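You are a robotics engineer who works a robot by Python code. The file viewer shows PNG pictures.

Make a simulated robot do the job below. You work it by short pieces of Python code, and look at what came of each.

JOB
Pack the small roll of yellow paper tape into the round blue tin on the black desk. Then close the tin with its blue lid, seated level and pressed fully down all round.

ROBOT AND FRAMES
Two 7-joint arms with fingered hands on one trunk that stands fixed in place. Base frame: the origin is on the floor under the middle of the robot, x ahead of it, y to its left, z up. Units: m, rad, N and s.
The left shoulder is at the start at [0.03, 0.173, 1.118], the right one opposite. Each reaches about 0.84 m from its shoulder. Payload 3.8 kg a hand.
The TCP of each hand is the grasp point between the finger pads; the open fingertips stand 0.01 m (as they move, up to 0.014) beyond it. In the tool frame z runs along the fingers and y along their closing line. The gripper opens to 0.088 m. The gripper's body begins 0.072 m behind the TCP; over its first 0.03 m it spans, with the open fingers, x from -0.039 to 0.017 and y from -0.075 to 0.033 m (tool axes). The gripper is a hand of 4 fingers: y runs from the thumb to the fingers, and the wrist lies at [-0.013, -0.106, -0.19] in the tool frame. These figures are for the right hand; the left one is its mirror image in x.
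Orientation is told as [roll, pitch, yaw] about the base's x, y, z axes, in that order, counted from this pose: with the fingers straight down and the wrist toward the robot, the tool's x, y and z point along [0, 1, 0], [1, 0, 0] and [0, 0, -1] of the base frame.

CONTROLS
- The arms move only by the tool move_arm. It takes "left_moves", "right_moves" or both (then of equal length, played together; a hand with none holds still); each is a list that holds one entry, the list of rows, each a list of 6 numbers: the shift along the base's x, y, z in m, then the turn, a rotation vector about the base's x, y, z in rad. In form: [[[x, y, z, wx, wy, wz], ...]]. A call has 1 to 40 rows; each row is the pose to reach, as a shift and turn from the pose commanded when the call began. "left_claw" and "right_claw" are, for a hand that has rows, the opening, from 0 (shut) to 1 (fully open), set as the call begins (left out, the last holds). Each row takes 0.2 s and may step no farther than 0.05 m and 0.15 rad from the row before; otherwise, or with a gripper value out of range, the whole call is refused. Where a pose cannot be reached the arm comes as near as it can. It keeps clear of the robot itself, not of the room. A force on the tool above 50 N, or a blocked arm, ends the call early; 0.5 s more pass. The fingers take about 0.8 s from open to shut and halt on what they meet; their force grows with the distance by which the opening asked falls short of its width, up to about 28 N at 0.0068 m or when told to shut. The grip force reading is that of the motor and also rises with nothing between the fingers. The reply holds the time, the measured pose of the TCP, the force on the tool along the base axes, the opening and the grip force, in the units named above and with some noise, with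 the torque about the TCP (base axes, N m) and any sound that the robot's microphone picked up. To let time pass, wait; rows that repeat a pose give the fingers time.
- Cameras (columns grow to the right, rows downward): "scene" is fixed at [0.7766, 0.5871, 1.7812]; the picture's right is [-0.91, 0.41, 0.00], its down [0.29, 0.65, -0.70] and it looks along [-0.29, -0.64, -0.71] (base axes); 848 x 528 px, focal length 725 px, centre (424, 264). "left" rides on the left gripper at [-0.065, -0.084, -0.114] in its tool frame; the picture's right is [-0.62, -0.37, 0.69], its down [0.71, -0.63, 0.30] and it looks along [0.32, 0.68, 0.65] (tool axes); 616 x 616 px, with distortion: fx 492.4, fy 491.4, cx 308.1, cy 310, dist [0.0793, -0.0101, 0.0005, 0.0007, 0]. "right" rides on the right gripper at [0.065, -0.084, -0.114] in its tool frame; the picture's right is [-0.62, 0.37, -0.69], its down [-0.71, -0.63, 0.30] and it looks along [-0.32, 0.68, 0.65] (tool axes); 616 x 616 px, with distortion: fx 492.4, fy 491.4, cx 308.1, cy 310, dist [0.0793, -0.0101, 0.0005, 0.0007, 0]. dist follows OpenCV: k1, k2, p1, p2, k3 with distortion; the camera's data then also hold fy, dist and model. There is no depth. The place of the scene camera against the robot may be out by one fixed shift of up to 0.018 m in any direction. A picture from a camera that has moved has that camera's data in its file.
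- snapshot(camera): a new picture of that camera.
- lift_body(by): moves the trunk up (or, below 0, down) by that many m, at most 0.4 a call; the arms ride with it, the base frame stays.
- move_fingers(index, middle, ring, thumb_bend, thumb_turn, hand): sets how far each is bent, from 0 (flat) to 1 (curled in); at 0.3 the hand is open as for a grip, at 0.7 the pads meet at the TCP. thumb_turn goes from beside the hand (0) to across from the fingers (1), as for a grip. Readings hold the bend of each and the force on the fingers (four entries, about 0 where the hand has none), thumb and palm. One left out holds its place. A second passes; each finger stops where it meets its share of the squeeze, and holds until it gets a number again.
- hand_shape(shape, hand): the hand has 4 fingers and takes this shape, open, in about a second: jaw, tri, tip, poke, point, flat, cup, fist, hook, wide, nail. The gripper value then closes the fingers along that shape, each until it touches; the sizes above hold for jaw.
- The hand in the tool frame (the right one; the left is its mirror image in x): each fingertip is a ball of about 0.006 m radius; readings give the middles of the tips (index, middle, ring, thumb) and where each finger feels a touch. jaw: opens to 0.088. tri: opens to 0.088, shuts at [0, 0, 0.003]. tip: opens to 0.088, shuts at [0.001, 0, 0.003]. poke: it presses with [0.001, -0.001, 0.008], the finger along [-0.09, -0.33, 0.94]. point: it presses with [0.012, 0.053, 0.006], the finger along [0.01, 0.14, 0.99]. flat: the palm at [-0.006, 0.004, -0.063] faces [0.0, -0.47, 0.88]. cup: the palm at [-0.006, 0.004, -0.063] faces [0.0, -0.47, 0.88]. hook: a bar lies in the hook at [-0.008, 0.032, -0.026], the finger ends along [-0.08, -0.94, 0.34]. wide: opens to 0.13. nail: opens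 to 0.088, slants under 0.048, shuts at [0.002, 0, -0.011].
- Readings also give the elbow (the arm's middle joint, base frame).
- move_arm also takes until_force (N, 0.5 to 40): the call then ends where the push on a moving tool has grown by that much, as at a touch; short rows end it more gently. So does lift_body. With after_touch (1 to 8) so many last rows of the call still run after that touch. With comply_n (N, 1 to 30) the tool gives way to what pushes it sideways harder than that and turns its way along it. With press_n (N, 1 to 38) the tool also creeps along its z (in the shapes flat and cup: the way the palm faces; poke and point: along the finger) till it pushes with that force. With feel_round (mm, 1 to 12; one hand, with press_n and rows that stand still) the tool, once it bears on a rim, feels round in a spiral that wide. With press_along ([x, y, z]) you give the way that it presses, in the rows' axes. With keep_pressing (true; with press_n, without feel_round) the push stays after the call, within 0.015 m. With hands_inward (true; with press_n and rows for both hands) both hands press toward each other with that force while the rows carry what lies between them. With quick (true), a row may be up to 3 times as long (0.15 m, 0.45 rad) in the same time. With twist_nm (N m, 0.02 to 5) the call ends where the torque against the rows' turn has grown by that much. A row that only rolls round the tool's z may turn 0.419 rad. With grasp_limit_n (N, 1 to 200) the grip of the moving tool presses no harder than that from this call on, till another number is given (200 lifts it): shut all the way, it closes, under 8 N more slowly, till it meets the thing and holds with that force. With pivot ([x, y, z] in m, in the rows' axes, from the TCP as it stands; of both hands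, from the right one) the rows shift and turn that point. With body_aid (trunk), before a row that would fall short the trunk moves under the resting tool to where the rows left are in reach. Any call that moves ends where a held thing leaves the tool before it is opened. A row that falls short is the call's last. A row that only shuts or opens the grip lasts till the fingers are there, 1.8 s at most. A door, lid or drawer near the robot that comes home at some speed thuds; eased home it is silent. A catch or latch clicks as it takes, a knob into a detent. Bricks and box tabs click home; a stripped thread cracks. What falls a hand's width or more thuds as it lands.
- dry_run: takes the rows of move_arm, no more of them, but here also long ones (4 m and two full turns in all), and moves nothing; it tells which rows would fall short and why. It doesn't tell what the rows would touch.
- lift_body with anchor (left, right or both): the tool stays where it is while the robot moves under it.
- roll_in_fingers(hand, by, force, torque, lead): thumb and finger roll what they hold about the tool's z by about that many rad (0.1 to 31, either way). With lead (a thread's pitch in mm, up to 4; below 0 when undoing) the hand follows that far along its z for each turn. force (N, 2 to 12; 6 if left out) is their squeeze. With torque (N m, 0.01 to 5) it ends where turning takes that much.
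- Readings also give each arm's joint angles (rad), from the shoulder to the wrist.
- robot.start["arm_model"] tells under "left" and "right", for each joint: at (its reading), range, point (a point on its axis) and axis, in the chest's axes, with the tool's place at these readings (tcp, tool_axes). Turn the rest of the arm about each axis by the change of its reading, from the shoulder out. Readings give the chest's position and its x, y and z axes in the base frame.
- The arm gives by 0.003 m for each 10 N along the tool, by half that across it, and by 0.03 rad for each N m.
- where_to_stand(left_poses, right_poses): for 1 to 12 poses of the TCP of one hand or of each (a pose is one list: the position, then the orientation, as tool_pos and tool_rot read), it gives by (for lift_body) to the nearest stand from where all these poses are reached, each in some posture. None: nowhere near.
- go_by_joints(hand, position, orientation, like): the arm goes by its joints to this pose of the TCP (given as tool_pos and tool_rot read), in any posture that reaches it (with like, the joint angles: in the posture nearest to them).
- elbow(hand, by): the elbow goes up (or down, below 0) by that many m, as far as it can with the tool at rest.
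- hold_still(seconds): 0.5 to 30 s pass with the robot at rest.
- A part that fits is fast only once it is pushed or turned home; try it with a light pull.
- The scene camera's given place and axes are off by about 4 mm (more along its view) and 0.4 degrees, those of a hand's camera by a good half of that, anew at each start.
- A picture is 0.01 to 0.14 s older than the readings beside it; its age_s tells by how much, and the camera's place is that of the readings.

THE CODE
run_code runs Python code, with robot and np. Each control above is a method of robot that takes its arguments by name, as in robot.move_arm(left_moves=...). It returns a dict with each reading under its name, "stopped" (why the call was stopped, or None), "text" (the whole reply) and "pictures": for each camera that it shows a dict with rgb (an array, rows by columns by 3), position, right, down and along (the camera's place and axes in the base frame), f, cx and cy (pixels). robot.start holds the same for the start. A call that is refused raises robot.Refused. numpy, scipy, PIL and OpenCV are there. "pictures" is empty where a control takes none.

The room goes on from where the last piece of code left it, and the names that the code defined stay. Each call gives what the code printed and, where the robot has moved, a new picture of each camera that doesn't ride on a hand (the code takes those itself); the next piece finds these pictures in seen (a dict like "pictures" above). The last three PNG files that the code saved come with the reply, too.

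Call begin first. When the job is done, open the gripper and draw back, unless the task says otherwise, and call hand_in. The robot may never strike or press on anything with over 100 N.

Request:
begin()

```text
The code runs in /workdir/runs/start0.
time: 0.0
left_tool_pos: [0.4759, 0.0895, 1.1256]
left_tool_rot: [-0.001, 0.0, 0.001]
left_force: [0.3, -0.2, -0.4]
left_torque: [-0.01, -0.03, 0.02]
left_gripper_width: 0.0876
left_grip_force: 0.0
left_shape: jaw
left_bend: [0.3, 0.3, 0.3, 0.3, 0.97]
left_finger forces: [0.0, 0.1, 0.1, 0.1, 0.0, 0.0]
left_fingertips: [[-0.0058, 0.0496, 0.0017], [0.0089, 0.0497, 0.0033], [0.0232, 0.0498, 0.0003], [-0.0002, -0.0495, 0.001]]
left_joint angles: [-0.442, 0.218, -0.075, 1.981, -0.93, 0.611, 0.951]
left_elbow: [0.1244, 0.2418, 1.4192]
right_tool_pos: [0.365, -0.2739, 1.1244]
right_tool_rot: [0.001, 0.0, 0.0]
right_force: [-0.4, 0.0, 1.2]
right_torque: [-0.03, 0.02, -0.01]
right_gripper_width: 0.0876
right_grip_force: 0.0
right_shape: jaw
right_bend: [0.3, 0.3, 0.3, 0.3, 0.97]
right_finger forces: [0.0, 0.0, 0.1, 0.0, 0.0, 0.0]
right_fingertips: [[0.0049, 0.0496, 0.0014], [-0.009, 0.05, 0.0031], [-0.0231, 0.0502, 0.0008], [-0.0001, -0.0501, 0.0007]]
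right_joint angles: [0.487, -0.281, 0.258, 2.286, -0.173, 0.424, -0.201]
right_elbow: [-0.016, -0.2501, 1.4315]
trunk travel left (down, up): [-0.125, 0.465]
chest position: [0.0002, 0.0012, 1.119]
chest axes: [[1.0, -0.0002, -0.0002], [0.0002, 1.0, 0.0], [0.0002, 0.0, 1.0]]
at 0 s; pictures: scene
```

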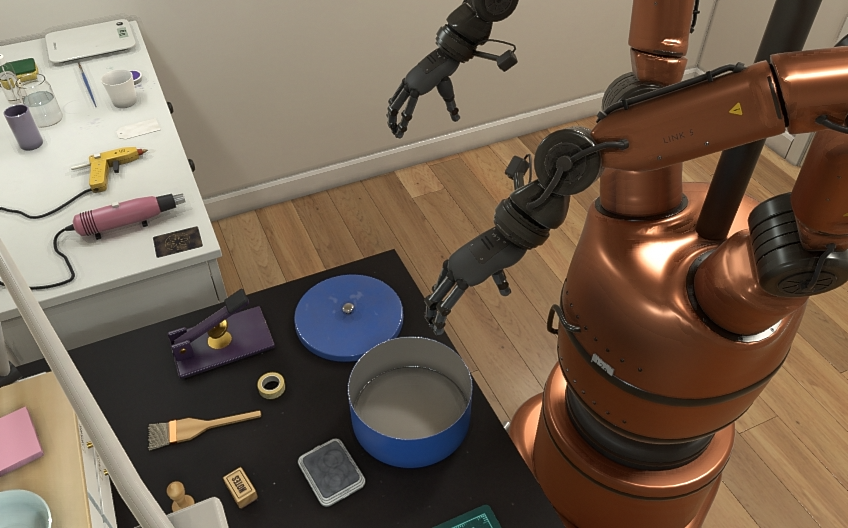

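```python
from PIL import Image
import cv2, json
print(robot.start.keys())
sc=robot.start['pictures']['scene']
print({k:v for k,v in sc.items() if k!='rgb'})
Image.fromarray(sc['rgb']).resize((1696,1056),Image.LANCZOS).save('s0.png')
for c in ['left','right']:
    r=robot.snapshot(camera=c)
    p=r['pictures'][c]
    print({k:v for k,v in p.items() if k!='rgb'})
    Image.fromarray(p['rgb']).save(c+'0.png')
print(robot.start['arm_model'])
```

```text
dict_keys(['stopped', 'text', 'time', 'left_tool_pos', 'left_tool_rot', 'left_force', 'left_torque', 'left_gripper_width', 'left_grip_force', 'left_shape', 'left_bend', 'left_finger forces', 'left_fingertips', 'left_joint angles', 'left_elbow', 'right_tool_pos', 'right_tool_rot', 'right_force', 'right_torque', 'right_gripper_width', 'right_grip_force', 'right_shape', 'right_bend', 'right_finger forces', 'right_fingertips', 'right_joint angles', 'right_elbow', 'trunk travel left (down, up)', 'chest position', 'chest axes', 'pictures', 'arm_model'])
{'position': array([0.7766, 0.5871, 1.7812]), 'right': array([-0.9122,  0.4098,  0.    ]), 'down': array([ 0.292 ,  0.6498, -0.7018]), 'along': array([-0.2876, -0.6401, -0.7124]), 'f': 725.3, 'cx': 424.0, 'cy': 264.0, 'age_s': 0.131}
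{'position': array([0.393 , 0.0254, 1.2407]), 'right': array([-0.3678, -0.6205, -0.6926]), 'down': array([-0.63  ,  0.7141, -0.3051]), 'along': array([ 0.6838,  0.3242, -0.6537]), 'f': 492.4, 'cx': 308.1, 'cy': 310.0, 'fy': 491.4, 'dist': array([ 0.0793, -0.0101,  0.0005,  0.0007,  0.    ]), 'model': 'radial', 'age_s': 0.111}
{'position': array([ 0.2812, -0.2094,  1.2384]), 'right': array([ 0.3686, -0.6188,  0.6937]), 'down': array([-0.6294, -0.7153, -0.3037]), 'along': array([ 0.6842, -0.3246, -0.6531]), 'f': 492.4, 'cx': 308.1, 'cy': 310.0, 'fy': 491.4, 'dist': array([ 0.0793, -0.0101,  0.0005,  0.0007,  0.    ]), 'model': 'radial', 'age_s': 0.123}
{'left': {'at': [-0.44192, 0.21747, -0.07522, 1.98025, -0.93044, 0.61087, 0.95033], 'range': [[-2.25147, 2.25147], [-1.46608, 2.05949], [-2.56563, 2.56563], [0.03491, 2.56563], [-2.86234, 2.86234], [-2.00713, 2.00713], [-3.00197, 3.00197]], 'point': [[0.0298, 0.1193, -0.1483], [0.0298, 0.1735, 0.0003], [0.0487, 0.1975, 0.092], [0.125, 0.2393, 0.3033], [0.2166, 0.1972, 0.2898], [0.3702, 0.1028, 0.1981], [0.4123, 0.1027, 0.1422]], 'axis': [[-0.0002, 0.3429, 0.9394], [0.4277, 0.8491, -0.3099], [-0.1949, -0.2482, -0.9489], [0.3602, 0.8818, -0.3046], [-0.7593, 0.4668, 0.4534], [0.6498, 0.5813, 0.4897], [-0.6019, 0.0001, 0.7986]], 'slides': [False, False, False, False, False, False, False], 'tcp': [0.4761, 0.0901, 0.0083], 'tool_axes': [[0.0001, 1.0, 0.0], [1.0, -0.0001, 0.0001], [0.0001, -0.0001, -1.0]]}, 'right': {'at': [0.48712, -0.28065, 0.25744, 2.28568, -0.17191, 0.42446, -0.20036], 'range': [[-2.25147, 2.25147], [-1.46608, 2.05949], [-2.56563, 2.56563], [0.03491, 2.56563], [-2.86234, 2.86234], [-2.00713, 2.00713], [-3.00197, 3.00197]], 'point': [[0.0298, -0.1192, -0.1483], [0.0298, -0.1734, 0.0003], [0.0061, -0.1935, 0.0919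], [-0.0158, -0.2506, 0.312], [0.0824, -0.2707, 0.2953], [0.2586, -0.2873, 0.1972], [0.3007, -0.2874, 0.1412]], 'axis': [[0.0002, 0.3429, -0.9394], [0.4681, 0.8301, 0.3031], [-0.2449, -0.2077, 0.9471], [0.2364, 0.9345, 0.2661], [0.8706, -0.0821, -0.4851], [0.1591, 0.98, 0.1196], [0.6015, -0.0002, -0.7989]], 'slides': [False, False, False, False, False, False, False], 'tcp': [0.3645, -0.2748, 0.0073], 'tool_axes': [[0.0001, 1.0, -0.0001], [1.0, -0.0001, -0.0004], [-0.0004, -0.0001, -1.0]]}}
at 0 s; pictures: s0.png, left0.png, right0.png
```

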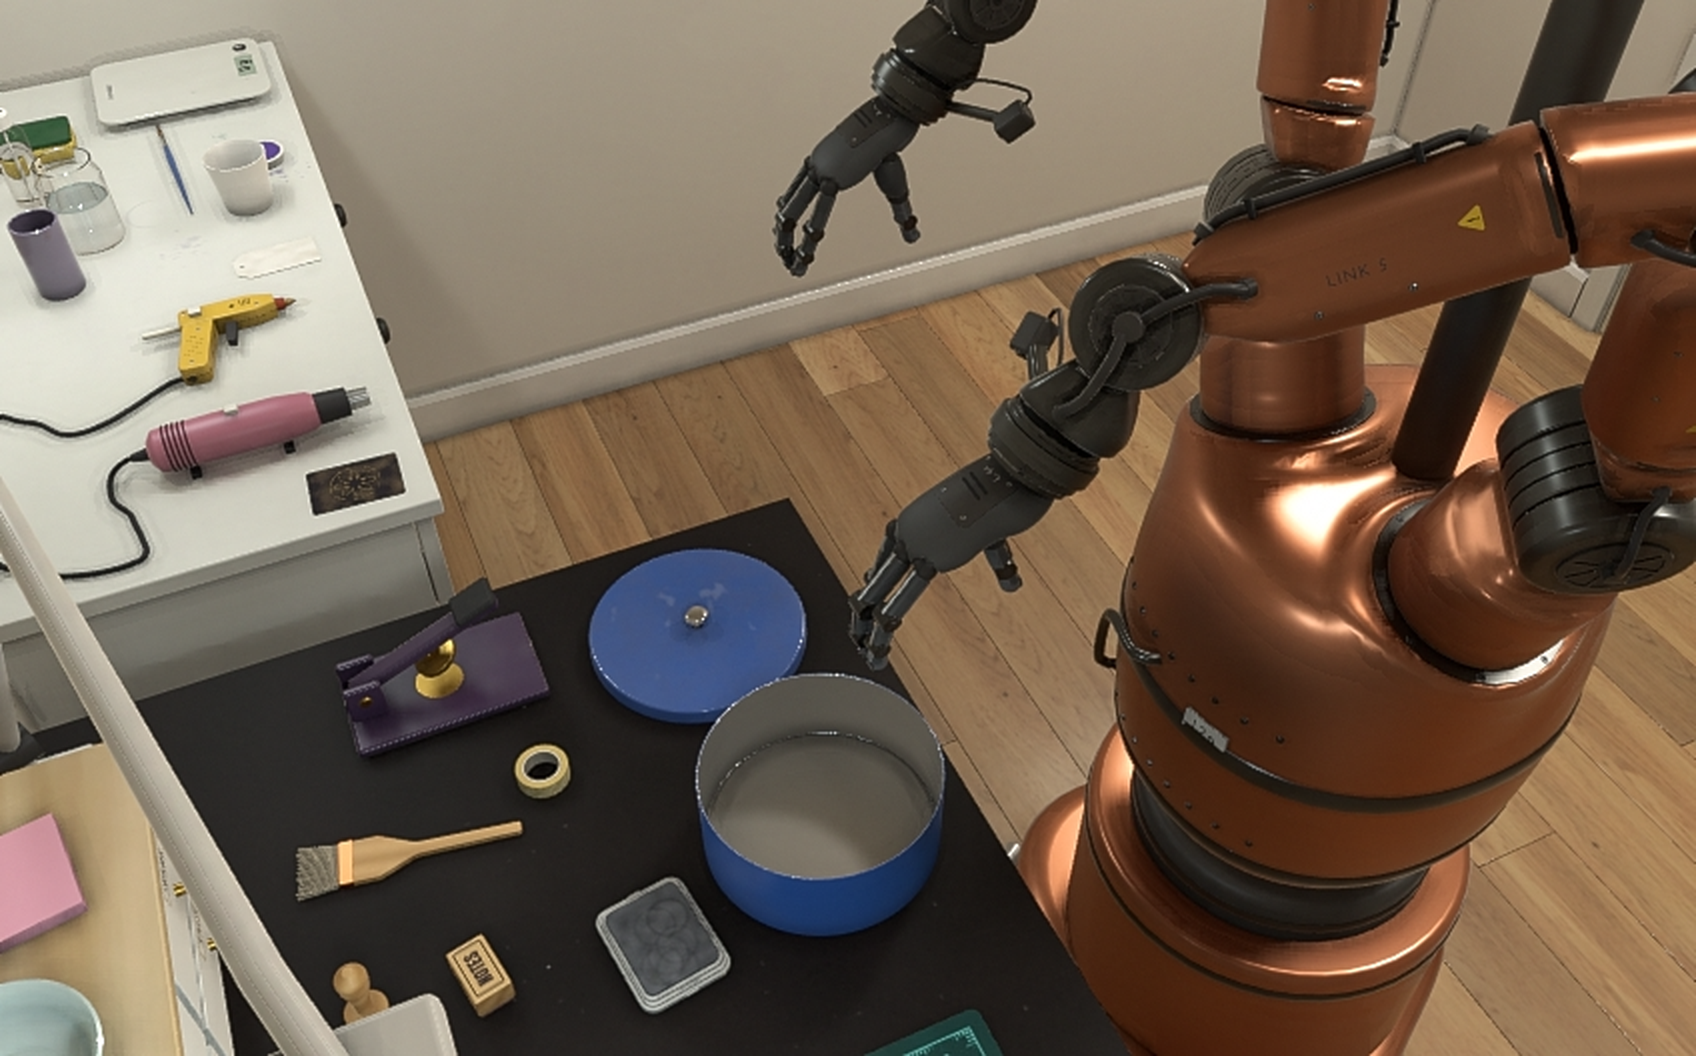

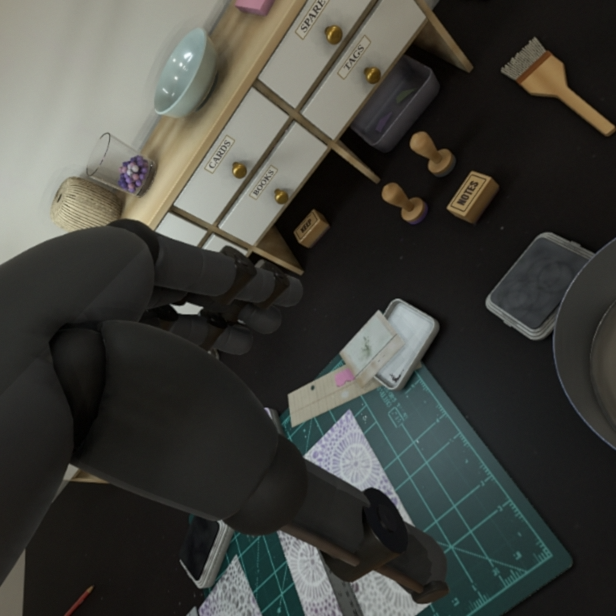

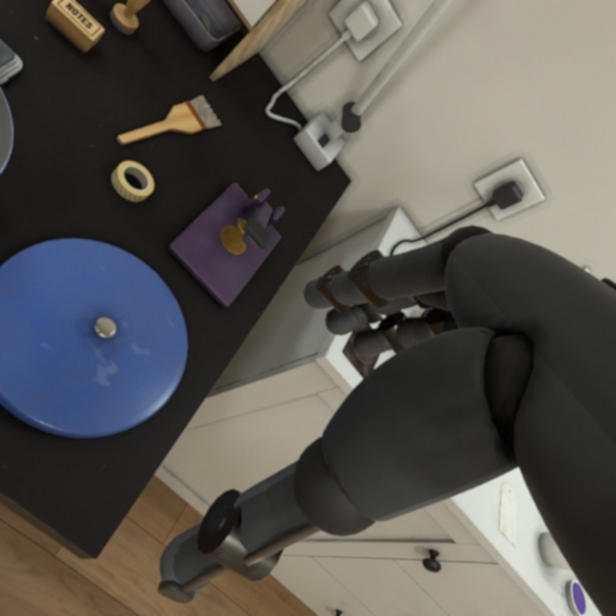

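```python
from scipy.spatial.transform import Rotation as Rot
from scipy.optimize import least_squares
np.set_printoptions(precision=4,suppress=True)
def ray(p,u,v):
    fy=p.get('fy',p['f'])
    if 'dist' in p:
        K=np.array([[p['f'],0,p['cx']],[0,fy,p['cy']],[0,0,1]])
        x,y=cv2.undistortPoints(np.array([[[u,v]]],float),K,np.array(p['dist']))[0,0]
    else:
        x=(u-p['cx'])/p['f'];y=(v-p['cy'])/fy
    d=x*np.array(p['right'])+y*np.array(p['down'])+np.array(p['along'])
    return np.array(p['position']),d/np.linalg.norm(d)
def proj(p,X):
    X=np.atleast_2d(X)-np.array(p['position'])
    x=X@p['right'];y=X@p['down'];z=X@p['along']
    x=x/z;y=y/z
    if 'dist' in p:
        k1,k2,p1,p2,k3=p['dist'];r2=x*x+y*y
        f=1+k1*r2+k2*r2*r2+k3*r2**3
        x,y=x*f+2*p1*x*y+p2*(r2+2*x*x),y*f+p1*(r2+2*y*y)+2*p2*x*y
    return np.stack([p['cx']+p['f']*x,p['cy']+p.get('fy',p['f'])*y],-1)
def tri(*obs):
    A=np.zeros((3,3));b=np.zeros(3);rs=[]
    for p,u,v in obs:
        o,d=ray(p,u,v);M=np.eye(3)-np.outer(d,d);A+=M;b+=M@o;rs.append((o,M))
    X=np.linalg.solve(A,b)
    return X,[round(float(np.linalg.norm(M@(X-o))),4) for o,M in rs]
def onz(p,u,v,z):
    o,d=ray(p,u,v);return o+d*(z-o[2])/d[2]
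def snap(c,name=None):
    p=robot.snapshot(camera=c)['pictures'][c]
    if name: Image.fromarray(p['rgb']).save(name+'.png')
    return p
def crop(p,box,s,name):
    im=Image.fromarray(p['rgb'] if isinstance(p,dict) else p).crop(box)
    im.resize((im.width*s,im.height*s),Image.BICUBIC).save(name+'.png')
R0=snap('right');L0=snap('left');S0=sc
print('knob',tri((S0,347.5,307.5),(R0,105,327)))
print('tape',tri((S0,271,382.5),(R0,133,178.5)))
print('brush end',tri((S0,260,414),(R0,119,139),(L0,612,131)))
print('notes',tri((S0,239,484),(R0,76,20),(L0,473,193)))
print('desk corner',tri((S0,394,250),(R0,96,558)))
crop(S0,(230,240,500,490),4,'a')
crop(R0,(0,100,300,460),3,'b')
```

```text
knob (array([ 0.5399, -0.2631,  0.7751]), [0.009, 0.009])
tape (array([ 0.7125, -0.168 ,  0.7614]), [0.0099, 0.0099])
brush end (array([ 0.7454, -0.1241,  0.7512]), [0.0087, 0.0091, 0.0026])
notes (array([ 0.806 , -0.0018,  0.7707]), [0.0107, 0.0108, 0.0014])
desk corner (array([ 0.3897, -0.4078,  0.7343]), [0.008, 0.008])
at 0 s; pictures: a.png, b.png
```

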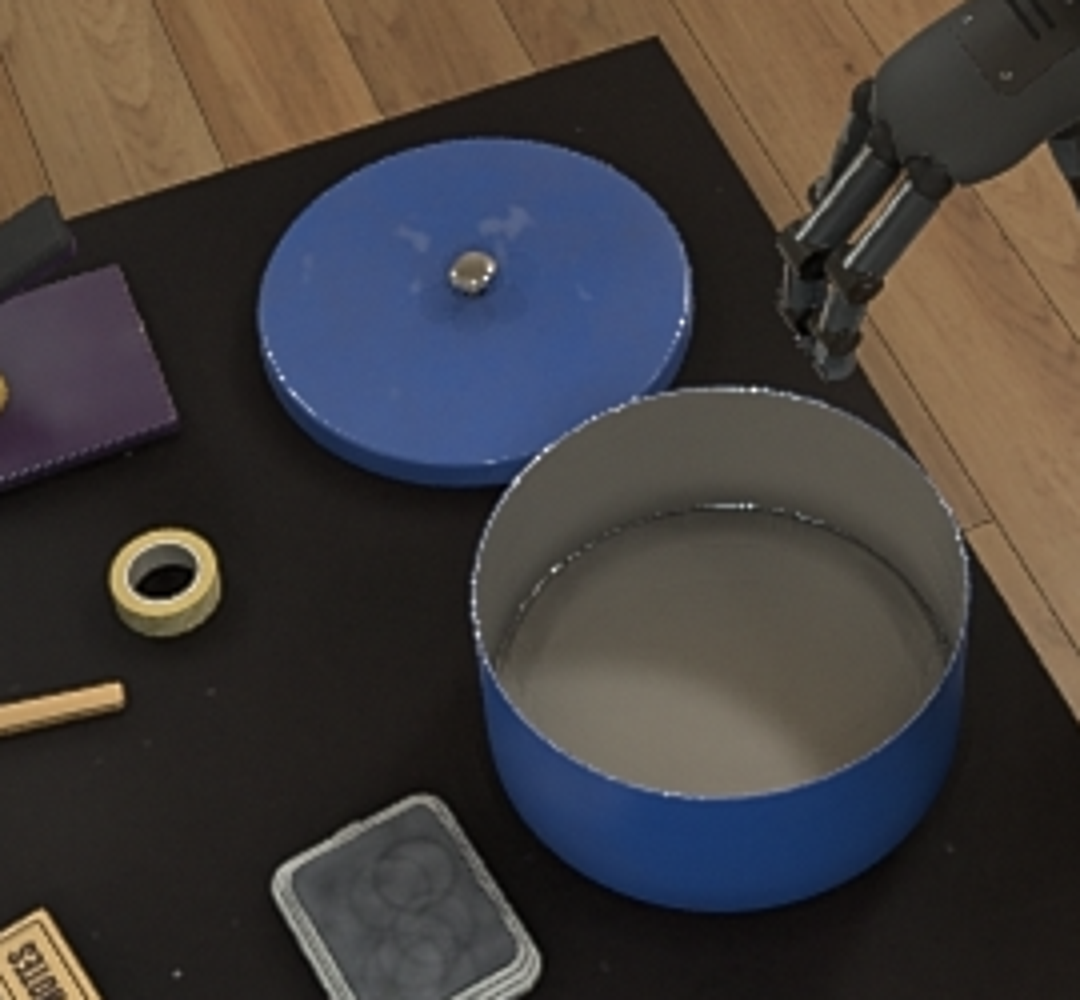

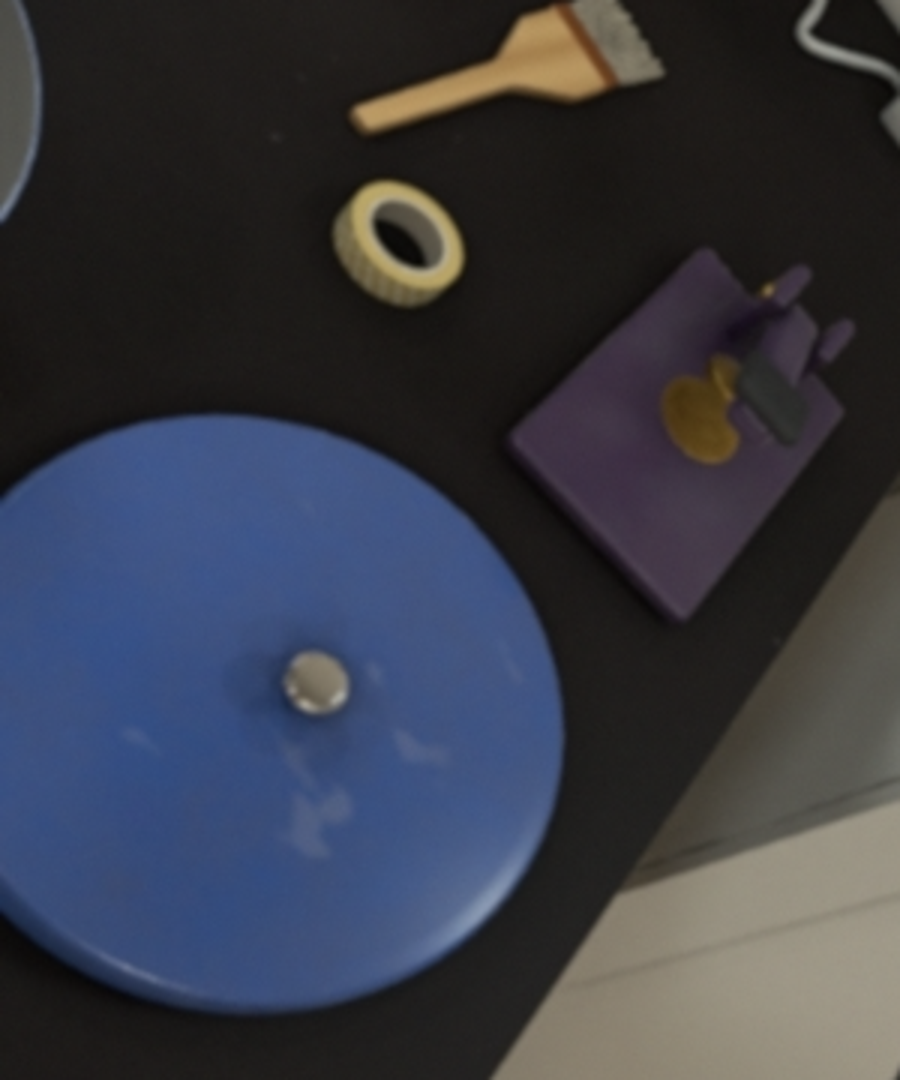

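```python
RB=np.array([[0,1,0],[1,0,0],[0,0,-1.]]).T
def Rm(rpy): return Rot.from_euler('xyz',rpy).as_matrix()
state={'r':robot.start}
def rd():
    state['r']=robot.hold_still(seconds=0.5);return state['r']
def pose(h,r=None):
    r=r or state['r'];return np.array(r[h+'_tool_pos']),np.array(r[h+'_tool_rot'])
def rows_to(h,pos=None,rpy=None,step=0.03,astep=0.1,hold=0):
    p0,o0=pose(h)
    d=np.zeros(3) if pos is None else np.array(pos)-p0
    w=np.zeros(3) if rpy is None else Rot.from_matrix(Rm(rpy)@Rm(o0).T).as_rotvec()
    n=int(max(1,np.ceil(np.linalg.norm(d)/step),np.ceil(np.linalg.norm(w)/astep)))
    rows=[list(map(float,np.r_[d,w]*(i+1)/n)) for i in range(n)]
    return rows+[rows[-1]]*hold
def show(r,h):
    print('t',r['time'],'stop',r['stopped'],h,'pos',r[h+'_tool_pos'],'rot',r[h+'_tool_rot'],'F',r[h+'_force'],'T',r[h+'_torque'],'w',r[h+'_gripper_width'],'g',r[h+'_grip_force'],'ff',r[h+'_finger forces'])
    for l in r['text'].split('\n'):
        k=l.split(':')[0]
        if not (k.startswith('left_') or k.startswith('right_') or k in('time','chest position','chest axes','trunk travel left (down, up)')): print('   >>',l)
def mv(h,rows,claw=None,quiet=False,**kw):
    a={h+'_moves':[rows]}
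    if claw is not None:a[h+'_claw']=claw
    r=robot.move_arm(**a,**kw);state['r']=r
    if not quiet: show(r,h)
    return r
def goto(h,pos=None,rpy=None,step=0.03,astep=0.1,hold=0,claw=None,**kw):
    return mv(h,rows_to(h,pos,rpy,step,astep,hold),claw,**kw)
def shift(h,d,step=0.03,hold=0,claw=None,w=(0,0,0),astep=0.1,**kw):
    d=np.array(d,float);w=np.array(w,float)
    n=int(max(1,np.ceil(np.linalg.norm(d)/step),np.ceil(np.linalg.norm(w)/astep)))
    rows=[list(map(float,np.r_[d,w]*(i+1)/n)) for i in range(n)]
    return mv(h,rows+[rows[-1]]*hold,claw,**kw)
def dry(h,pos=None,rpy=None):
    r=robot.dry_run(**{h+'_moves':[rows_to(h,pos,rpy)]});print(r['text'])
goto('left',[0.42,0.25,1.125],[0,0,0])
goto('right',[0.40,-0.12,1.12],[0,0,0],hold=2)
R1=snap('right','r1')
goto('right',[0.48,-0.20,1.05],[0,0,0.3],hold=2)
R2=snap('right','r2')
print(state['r']['text'])
```

```text
t 1.7 stop None left pos [0.4213, 0.2508, 1.1247] rot [-0.001, 0.0, -0.001] F [0.5, -0.3, -0.1] T [-0.04, 0.0, 0.01] w 0.0876 g 0.0 ff [0.0, 0.0, 0.0, 0.1, 0.1, 0.0]
   >> left joints allow a turn about the tool's z of: [0.0, 0.0]
t 3.5 stop None right pos [0.4001, -0.1216, 1.1214] rot [0.001, 0.0, -0.002] F [-1.0, -0.2, 0.5] T [0.01, -0.03, 0.02] w 0.0876 g 0.1 ff [0.0, 0.0, 0.0, 0.0, 0.1, 0.0]
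   >> right joints allow a turn about the tool's z of: [3.316, -0.175]
t 5.5 stop None right pos [0.4793, -0.1998, 1.0496] rot [0.001, -0.003, 0.298] F [0.4, 0.6, -0.2] T [0.05, -0.01, 0.03] w 0.0876 g 0.1 ff [0.0, 0.0, 0.0, 0.0, 0.1, 0.0]
   >> right joints allow a turn about the tool's z of: [2.443, -0.349]
time: 5.5
left_tool_pos: [0.4205, 0.2518, 1.1253]
left_tool_rot: [-0.001, 0.0, 0.001]
left_force: [0.5, 0.2, 0.1]
left_mean force: [-0.22, 0.26, 0.13]
left_torque: [0.0, -0.01, -0.01]
left_gripper_width: 0.0876
left_grip_force: 0.0
left_shape: jaw
left_bend: [0.3, 0.3, 0.3, 0.3, 0.97]
left_finger forces: [0.1, 0.1, 0.0, 0.0, 0.0, 0.0]
left_fingertips: [[-0.0058, 0.0496, 0.0017], [0.0089, 0.0497, 0.0033], [0.0232, 0.0498, 0.0003], [-0.0002, -0.0495, 0.001]]
left_joint angles: [-0.211, -0.094, -0.255, 2.152, -0.625, 0.473, 0.304]
left_elbow: [0.0344, 0.2924, 1.4195]
right_tool_pos: [0.4793, -0.1998, 1.0496]
right_tool_rot: [0.001, -0.003, 0.298]
right_force: [0.4, 0.6, -0.2]
right_mean force: [-0.17, 0.46, 0.43]
right_torque: [0.05, -0.01, 0.03]
right_gripper_width: 0.0876
right_grip_force: 0.1
right_shape: jaw
right_bend: [0.3, 0.3, 0.3, 0.3, 0.97]
right_finger forces: [0.0, 0.0, 0.0, 0.0, 0.1, 0.0]
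right_fingertips: [[0.0049, 0.0496, 0.0014], [-0.009, 0.05, 0.0031], [-0.0231, 0.0502, 0.0008], [-0.0001, -0.0501, 0.0007]]
right_joint angles: [2.257, -0.438, 1.986, 2.07, 1.052, 0.405, -1.403]
right_elbow: [0.1528, -0.1826, 1.4191]
right joints allow a turn about the tool's z of: [2.443, -0.349]
trunk travel left (down, up): [-0.125, 0.465]
chest position: [-0.0001, 0.001, 1.1188]
chest axes: [[1.0, 0.0, 0.0001], [0.0, 1.0, 0.0002], [-0.0001, -0.0002, 1.0]]
at 6 s; pictures: scene, r1.png, r2.png
```

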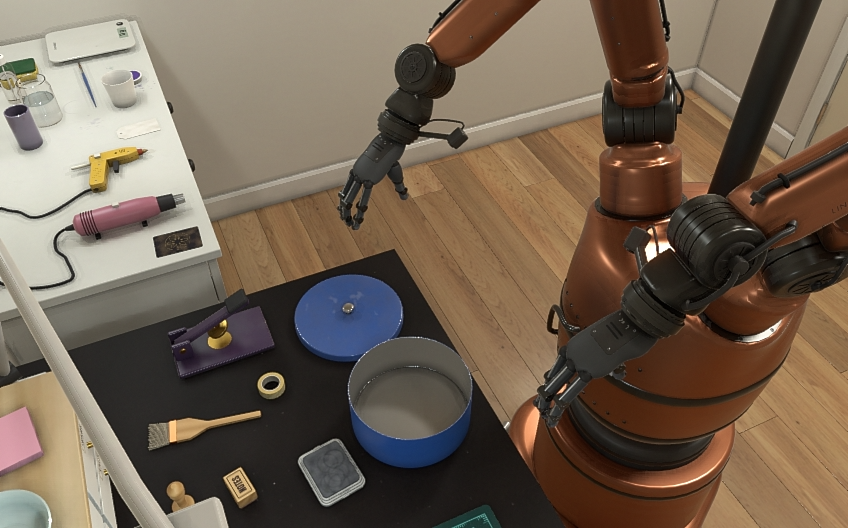

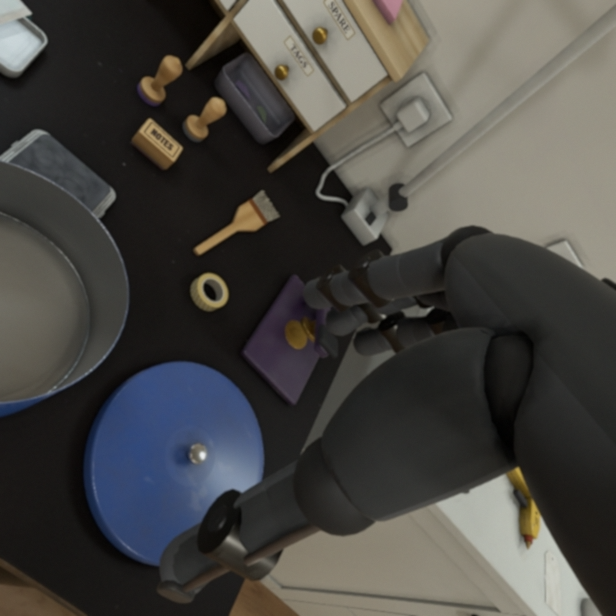

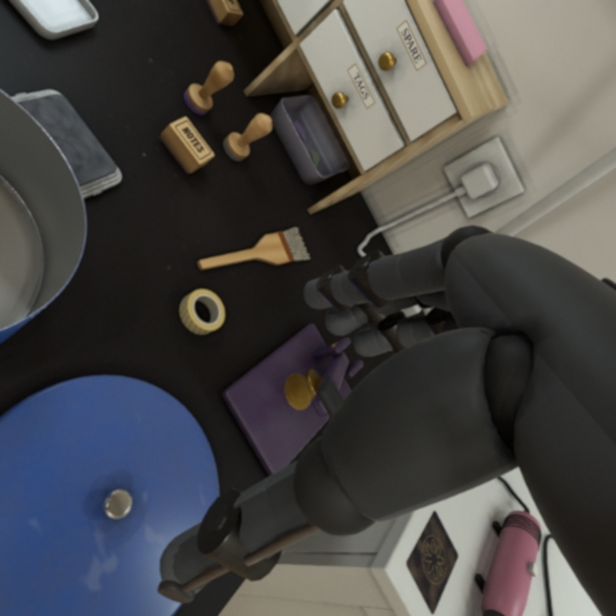

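```python
print('knob',tri((R0,105.3,327.3),(R1,198,453),(R2,118,503)))
print('tape',tri((R0,135.5,177.5),(R1,212,290),(R2,205,309)))
print('brush end',tri((R0,119,139),(R1,197,250),(R2,200,264)))
print('notes',tri((R0,78,19),(R1,161,139),(R2,192,141)))
print('purple corner',tri((R0,170,246),(R1,244,352),(R2,224,394)))
for P,o in [([0.70,-0.17,0.755],[0,0,0]),([0.70,-0.17,0.755],[0,0,0.7]),([0.53,-0.27,0.775],[0,0,0]),([0.53,-0.04,0.775],[0,0,0.3]),([0.53,-0.04,0.875],[0,0,0.3]),([0.53,-0.04,0.875],[0,0,0.0])]:
    print(P,o,robot.where_to_stand(right_poses=[P+o])['text'])
crop(R2,(150,260,270,380),8,'a')
crop(R2,(60,450,180,570),8,'b')
```

```text
knob (array([ 0.5303, -0.2574,  0.7779]), [0.0006, 0.0016, 0.0021])
tape (array([ 0.7075, -0.1634,  0.7586]), [0.0014, 0.0011, 0.0025])
brush end (array([ 0.7435, -0.1179,  0.7458]), [0.0016, 0.0022, 0.0027])
notes (array([0.8167, 0.0105, 0.7567]), [0.0017, 0.0023, 0.0012])
purple corner (array([ 0.6763, -0.246 ,  0.7566]), [0.0012, 0.0024, 0.0034])
[0.7, -0.17, 0.755] [0, 0, 0] by: -0.1
[0.7, -0.17, 0.755] [0, 0, 0.7] by: None
[0.53, -0.27, 0.775] [0, 0, 0] by: 0.0
[0.53, -0.04, 0.775] [0, 0, 0.3] by: 0.0
[0.53, -0.04, 0.875] [0, 0, 0.3] by: 0.0
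[0.53, -0.04, 0.875] [0, 0, 0.0] by: 0.0
at 6 s; pictures: scene, a.png, b.png
```

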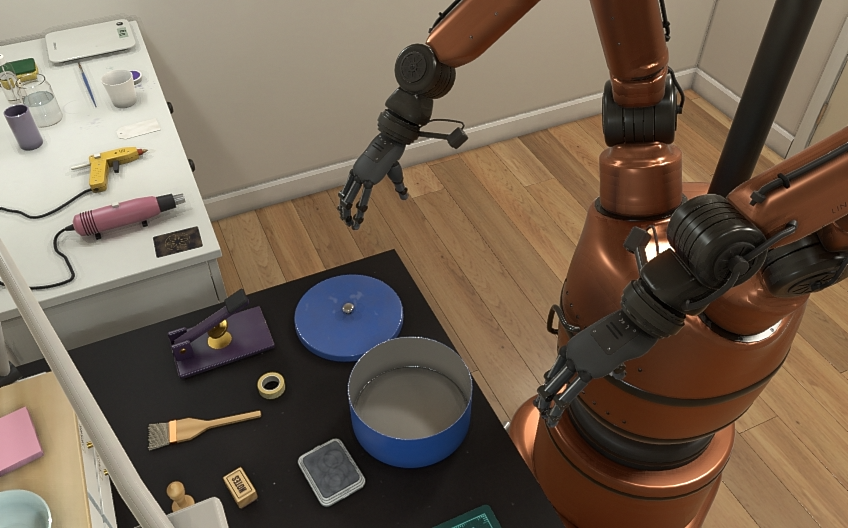

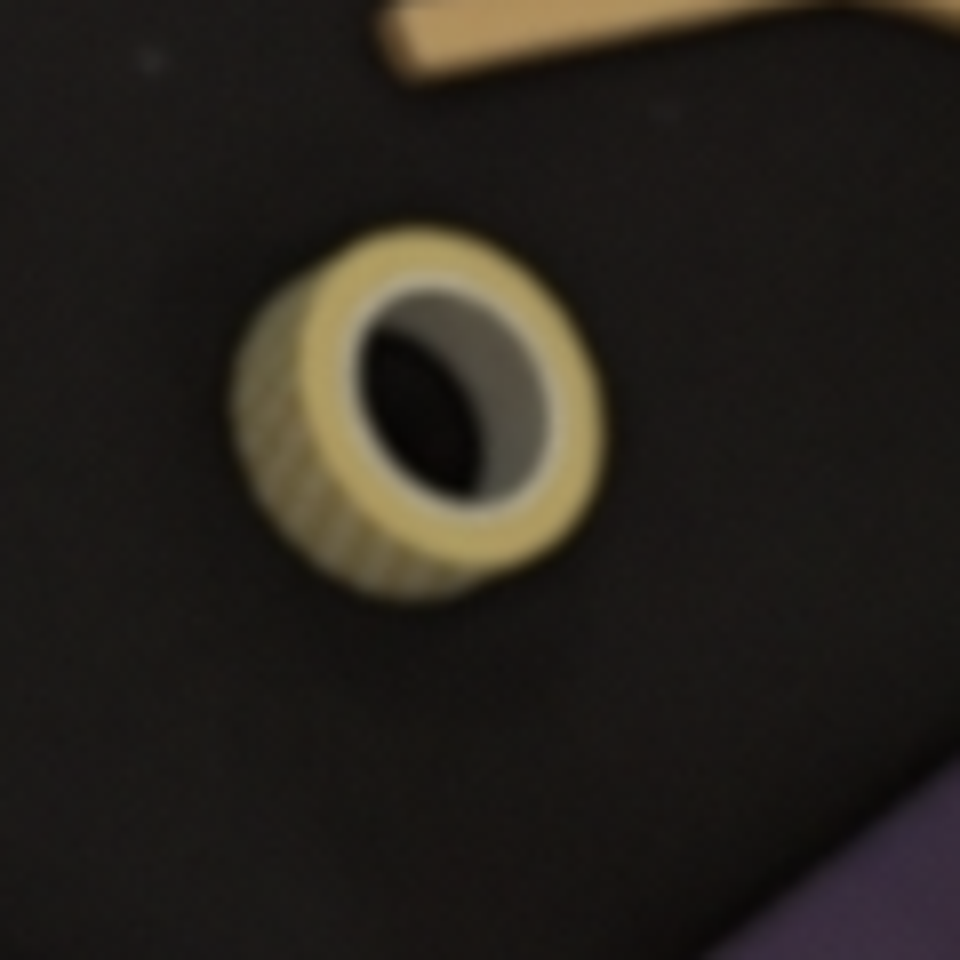

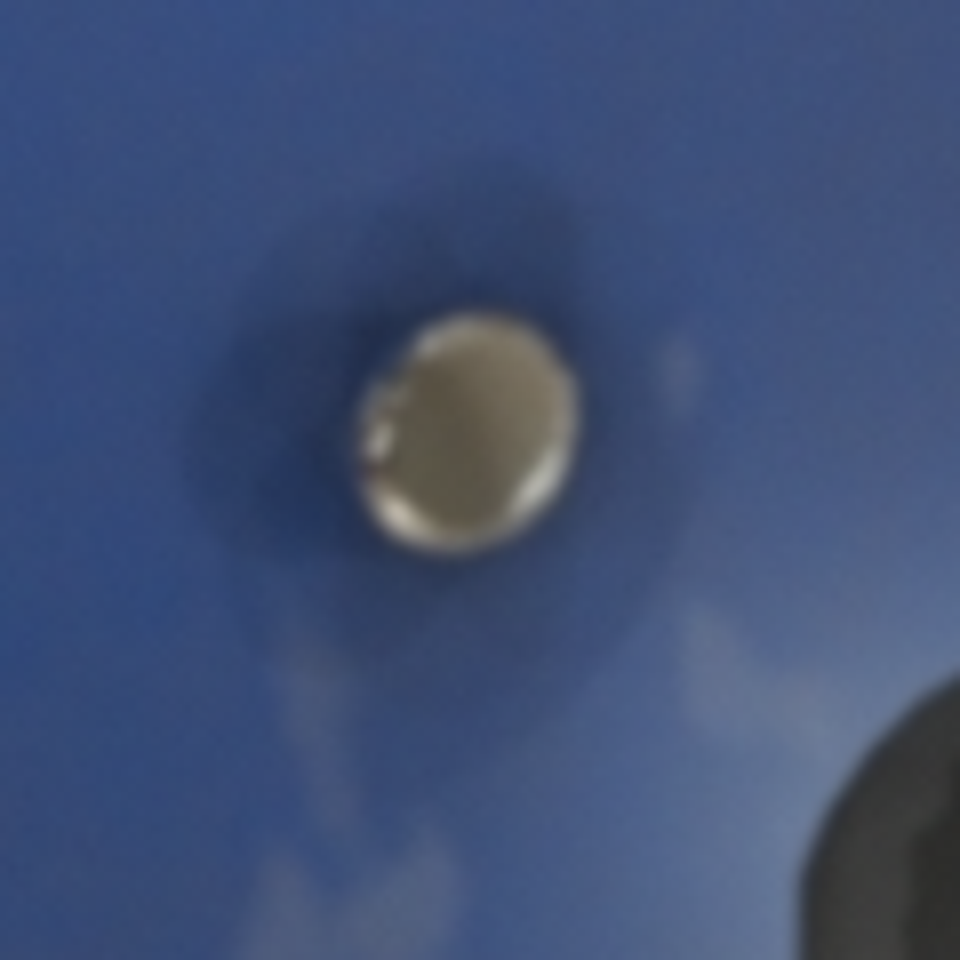

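```python
goto('right',[0.48,-0.25,1.12],[0,0,0])
r=robot.lift_body(by=-0.11);state['r']=r;show(r,'right');print(r['right_joint angles'],r['right_elbow'],r['trunk travel left (down, up)'])
dry('right',[0.705,-0.165,0.75],[0,0,0])
dry('right',[0.705,-0.165,0.75],[0,0,-0.4])
dry('right',[0.705,-0.165,0.75],[0,0,0.3])
```

```text
t 6.6 stop None right pos [0.4805, -0.2491, 1.1212] rot [-0.001, -0.002, 0.004] F [-0.5, -0.1, 0.3] T [-0.02, -0.01, 0.0] w 0.0876 g 0.1 ff [0.0, 0.0, 0.0, 0.0, 0.0, 0.0]
   >> right joints allow a turn about the tool's z of: [1.92, -0.524]
t 8.5 stop None right pos [0.4824, -0.2496, 1.0112] rot [-0.001, -0.003, 0.006] F [0.1, -0.3, -0.7] T [0.0, 0.02, 0.02] w 0.0876 g 0.0 ff [0.1, 0.1, 0.0, 0.1, 0.0, 0.0]
[1.979, -0.586, 1.518, 1.965, 0.92, 0.588, -0.993] [0.1348, -0.127, 1.3161] [-0.015, 0.575]
right hand would fall short: row 4, 5, 6, 7, 8, 9, 10, 11, 12 (row 4: joint 1 at its end (1 is at the shoulder); short by 0.009 m and 0.0 rad; another posture of the arm reaches the last pose; with body_aid the robot looks for a place from which the rows are in reach)
right fingertips at the last pose, as now bent (base frame): [[0.752, -0.16, 0.747], [0.753, -0.174, 0.746], [0.753, -0.188, 0.749], [0.653, -0.165, 0.748]]
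right hand would fall short: row 5, 6, 7, 8, 9, 10, 11, 12 (row 5: joint 1 at its end (1 is at the shoulder); short by 0.015 m and 0.017 rad; another posture of the arm reaches the last pose; with body_aid the robot looks for a place from which the rows are in reach)
right fingertips at the last pose, as now bent (base frame): [[0.75, -0.179, 0.747], [0.746, -0.193, 0.746], [0.74, -0.206, 0.749], [0.657, -0.145, 0.748]]
right hand would fall short: row 4, 5, 6, 7, 8, 9, 10, 11, 12 (row 4: joint 1 at its end (1 is at the shoulder); short by 0.021 m and 0.017 rad; another posture of the arm reaches the last pose; with body_aid the robot looks for a place from which the rows are in reach)
right fingertips at the last pose, as now bent (base frame): [[0.748, -0.146, 0.747], [0.753, -0.159, 0.746], [0.758, -0.172, 0.749], [0.655, -0.18, 0.748]]
at 8 s; pictures: scene
```

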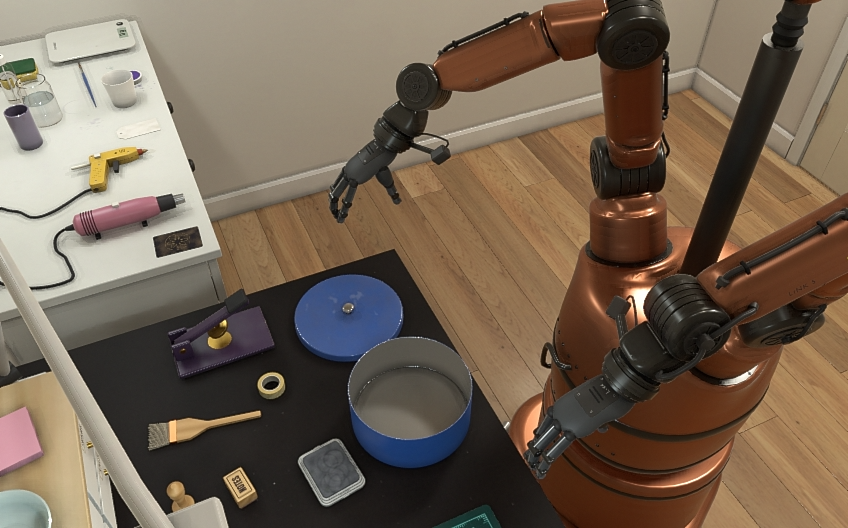

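```python
AM=robot.start['arm_model']
def fk(h,q,chest=None,full=False):
    m=AM[h];chest=np.array(state['r']['chest position']) if chest is None else chest
    R=np.eye(3);t=np.zeros(3);pts=[]
    for i in range(7):
        a=np.array(m['axis'][i]);p=np.array(m['point'][i])
        pts.append(R@p+t+chest)
        Ri=Rot.from_rotvec(a*(q[i]-m['at'][i])).as_matrix()
        t=R@(p-Ri@p)+t;R=R@Ri
    P=R@np.array(m['tcp'])+t+chest;T=R@np.array(m['tool_axes']).T
    return (P,T,np.array(pts)) if full else (P,T)
print(fk('right',state['r']['right_joint angles']))
def ik(h,P,rpy,q0,w=0.01):
    T=Rm(rpy)@RB;rg=np.array(AM[h]['range'])
    def f(q):
        p,t=fk(h,q);return np.r_[(p-P)*10,Rot.from_matrix(t@T.T).as_rotvec()*3,w*(q-q0)]
    s=least_squares(f,np.clip(q0,rg[:,0]+1e-3,rg[:,1]-1e-3),bounds=(rg[:,0],rg[:,1]))
    return s.x,np.linalg.norm(s.fun[:6])
for q0 in ([0,0.6,0,1.2,0,0.4,0],[-0.6,0.6,-0.6,1.2,0,0.4,0],[0.6,0.6,0.6,1.2,0,0.4,0]):
  for P in ([0.705,-0.165,0.75],[0.705,-0.165,0.9],[0.55,-0.25,1.0],[0.53,-0.26,0.775],[0.53,-0.04,0.76],[0.53,-0.04,0.9]):
    q,e=ik('right',np.array(P),[0,0,0],np.array(q0));print(P,q,round(e,3),fk('right',q,full=True)[2][3])
  print()
```

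```text
(array([ 0.4793, -0.2506,  1.0116]), array([[-0.0046,  1.    ,  0.0021],
       [ 1.    ,  0.0046, -0.0001],
       [-0.0002,  0.0021, -1.    ]]))
[0.705, -0.165, 0.75] [-0.102   1.2122 -0.3205  1.0321 -0.1231  0.2658  0.0777] 0.0 [ 0.3422 -0.1819  1.0942]
[0.705, -0.165, 0.9] [-0.171   0.963  -0.2764  1.0225 -0.2064  0.5373  0.1112] 0.0 [ 0.3106 -0.1905  1.1704]
[0.55, -0.25, 1.0] [-0.1384  0.3171 -0.2387  1.7095 -0.3717  0.4667  0.0956] 0.0 [ 0.1621 -0.2654  1.2915]
[0.53, -0.26, 0.775] [ 0.0559  0.6911 -0.2685  1.9387 -0.1191 -0.1828 -0.1947] 0.0 [ 0.2599 -0.2722  1.2156]
[0.53, -0.04, 0.76] [-0.687   1.0172 -0.576   1.9054  0.3436 -0.1988  0.009 ] 0.0 [ 0.2653 -0.0643  1.2038]
[0.53, -0.04, 0.9] [-0.9504  0.7644 -0.8155  1.8918  0.001   0.1498  0.3205] 0.0 [ 0.1898 -0.0776  1.2752]

[0.705, -0.165, 0.75] [-0.1359  1.2241 -0.3951  1.032   0.0729  0.2649 -0.0617] 0.0 [ 0.3423 -0.1732  1.0944]
[0.705, -0.165, 0.9] [-0.262   0.9931 -0.4797  1.0224  0.0904  0.5322 -0.0605] 0.0 [ 0.3106 -0.1698  1.1711]
[0.55, -0.25, 1.0] [-0.448   0.3663 -0.6387  1.7094 -0.0266  0.4423 -0.1786] 0.0 [ 0.1661 -0.2333  1.2982]
[0.53, -0.26, 0.775] [ 0.0091  0.7004 -0.3284  1.9388 -0.2736 -0.1894 -0.0164] 0.0 [ 0.2623 -0.2633  1.217 ]
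[0.53, -0.04, 0.76] [-0.7127  1.032  -0.6102  1.9054  0.2234 -0.1908  0.15  ] 0.0 [ 0.2629 -0.0569  1.2025]
[0.53, -0.04, 0.9] [-0.9634  0.7742 -0.8354  1.8918  0.1041  0.1505  0.2255] 0.0 [ 0.1889 -0.0739  1.2744]

[0.705, -0.165, 0.75] [-0.061   1.2013 -0.2322  1.0321 -0.3451  0.2758  0.2334] 0.0 [ 0.342  -0.1921  1.0933]
[0.705, -0.165, 0.9] [-0.0486  0.9483 -0.0161  1.0226 -0.5539  0.5778  0.3023] 0.0 [ 0.3113 -0.2157  1.1645]
[0.55, -0.25, 1.0] [ 0.2862  0.3205  0.2901  1.7096 -0.7075  0.5402  0.3484] 0.0 [ 0.1602 -0.3011  1.2782]
[0.53, -0.26, 0.775] [ 0.101   0.6841 -0.2112  1.9387  0.0329 -0.1814 -0.3689] 0.0 [ 0.2577 -0.2804  1.214 ]
[0.53, -0.04, 0.76] [-0.6425  0.9943 -0.5176  1.9054  0.5161 -0.2185 -0.1982] 0.0 [ 0.2693 -0.0765  1.2054]
[0.53, -0.04, 0.9] [-0.0507  0.6258  0.375   1.8919 -1.5429  0.6666  1.4904] 0.0 [ 0.2436 -0.234   1.2459]
at 8 s; pictures: none, as the robot has not moved
```

```python
r=robot.go_by_joints(hand='right',position=[0.55,-0.2,1.02],orientation=[0,0,0],like=[-0.3,0.35,-0.3,1.7,-0.3,0.45,0.1]);state['r']=r;show(r,'right');print(r['right_joint angles'])
dry('right',[0.705,-0.165,0.75],[0,0,0])
rd();R3=snap('right','r3')
```

```text
t 13.0 stop None right pos [0.5516, -0.2008, 1.0202] rot [-0.002, -0.001, -0.005] F [0.1, -0.6, 0.6] T [0.0, 0.0, 0.01] w 0.0876 g 0.1 ff [0.0, 0.0, 0.0, 0.0, 0.0, 0.0]
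[-0.391, 0.323, -0.389, 1.703, -0.41, 0.52, 0.239]
every row is in reach
right fingertips at the last pose, as now bent (base frame): [[0.752, -0.159, 0.748], [0.753, -0.173, 0.747], [0.754, -0.187, 0.75], [0.653, -0.164, 0.749]]
at 14 s; pictures: scene, r3.png
```

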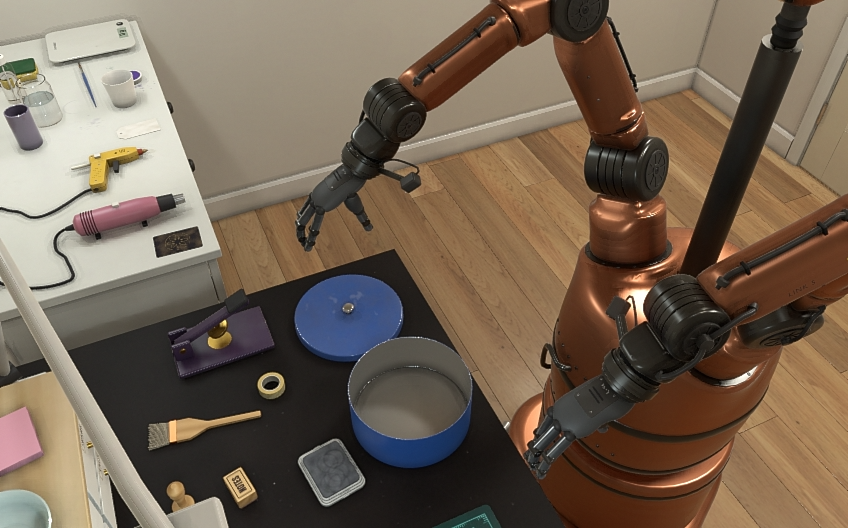

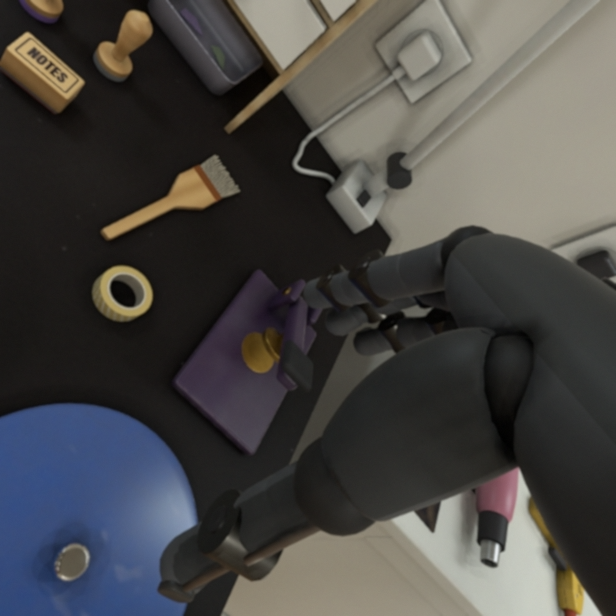

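```python
goto('right',[0.44,-0.12,1.02],[0,0,0.3],hold=2);R4=snap('right','r4');print(state['r']['right_joint angles'])
goto('right',[0.43,-0.04,1.03],[0,0,0.2],hold=2);R5=snap('right','r5');print(state['r']['right_joint angles'])
```

```text
t 15.3 stop None right pos [0.4374, -0.118, 1.0193] rot [0.002, 0.003, 0.306] F [0.0, 0.7, 0.6] T [0.01, -0.01, -0.01] w 0.0876 g 0.0 ff [0.0, 0.1, 0.1, 0.0, 0.1, 0.1]
   >> right joints allow a turn about the tool's z of: [0.0, 0.0]
[-0.545, 0.058, -0.302, 2.098, -0.52, 0.468, 0.236]
t 16.6 stop None right pos [0.4306, -0.04, 1.0312] rot [-0.003, -0.004, 0.201] F [1.0, 0.3, -0.3] T [0.0, 0.0, -0.03] w 0.0876 g 0.1 ff [0.0, 0.1, 0.1, 0.0, 0.1, 0.1]
   >> right joints allow a turn about the tool's z of: [2.793, -0.175]
[-0.731, 0.148, -0.241, 2.059, -0.799, 0.583, 0.785]
at 17 s; pictures: scene, r4.png, r5.png
```

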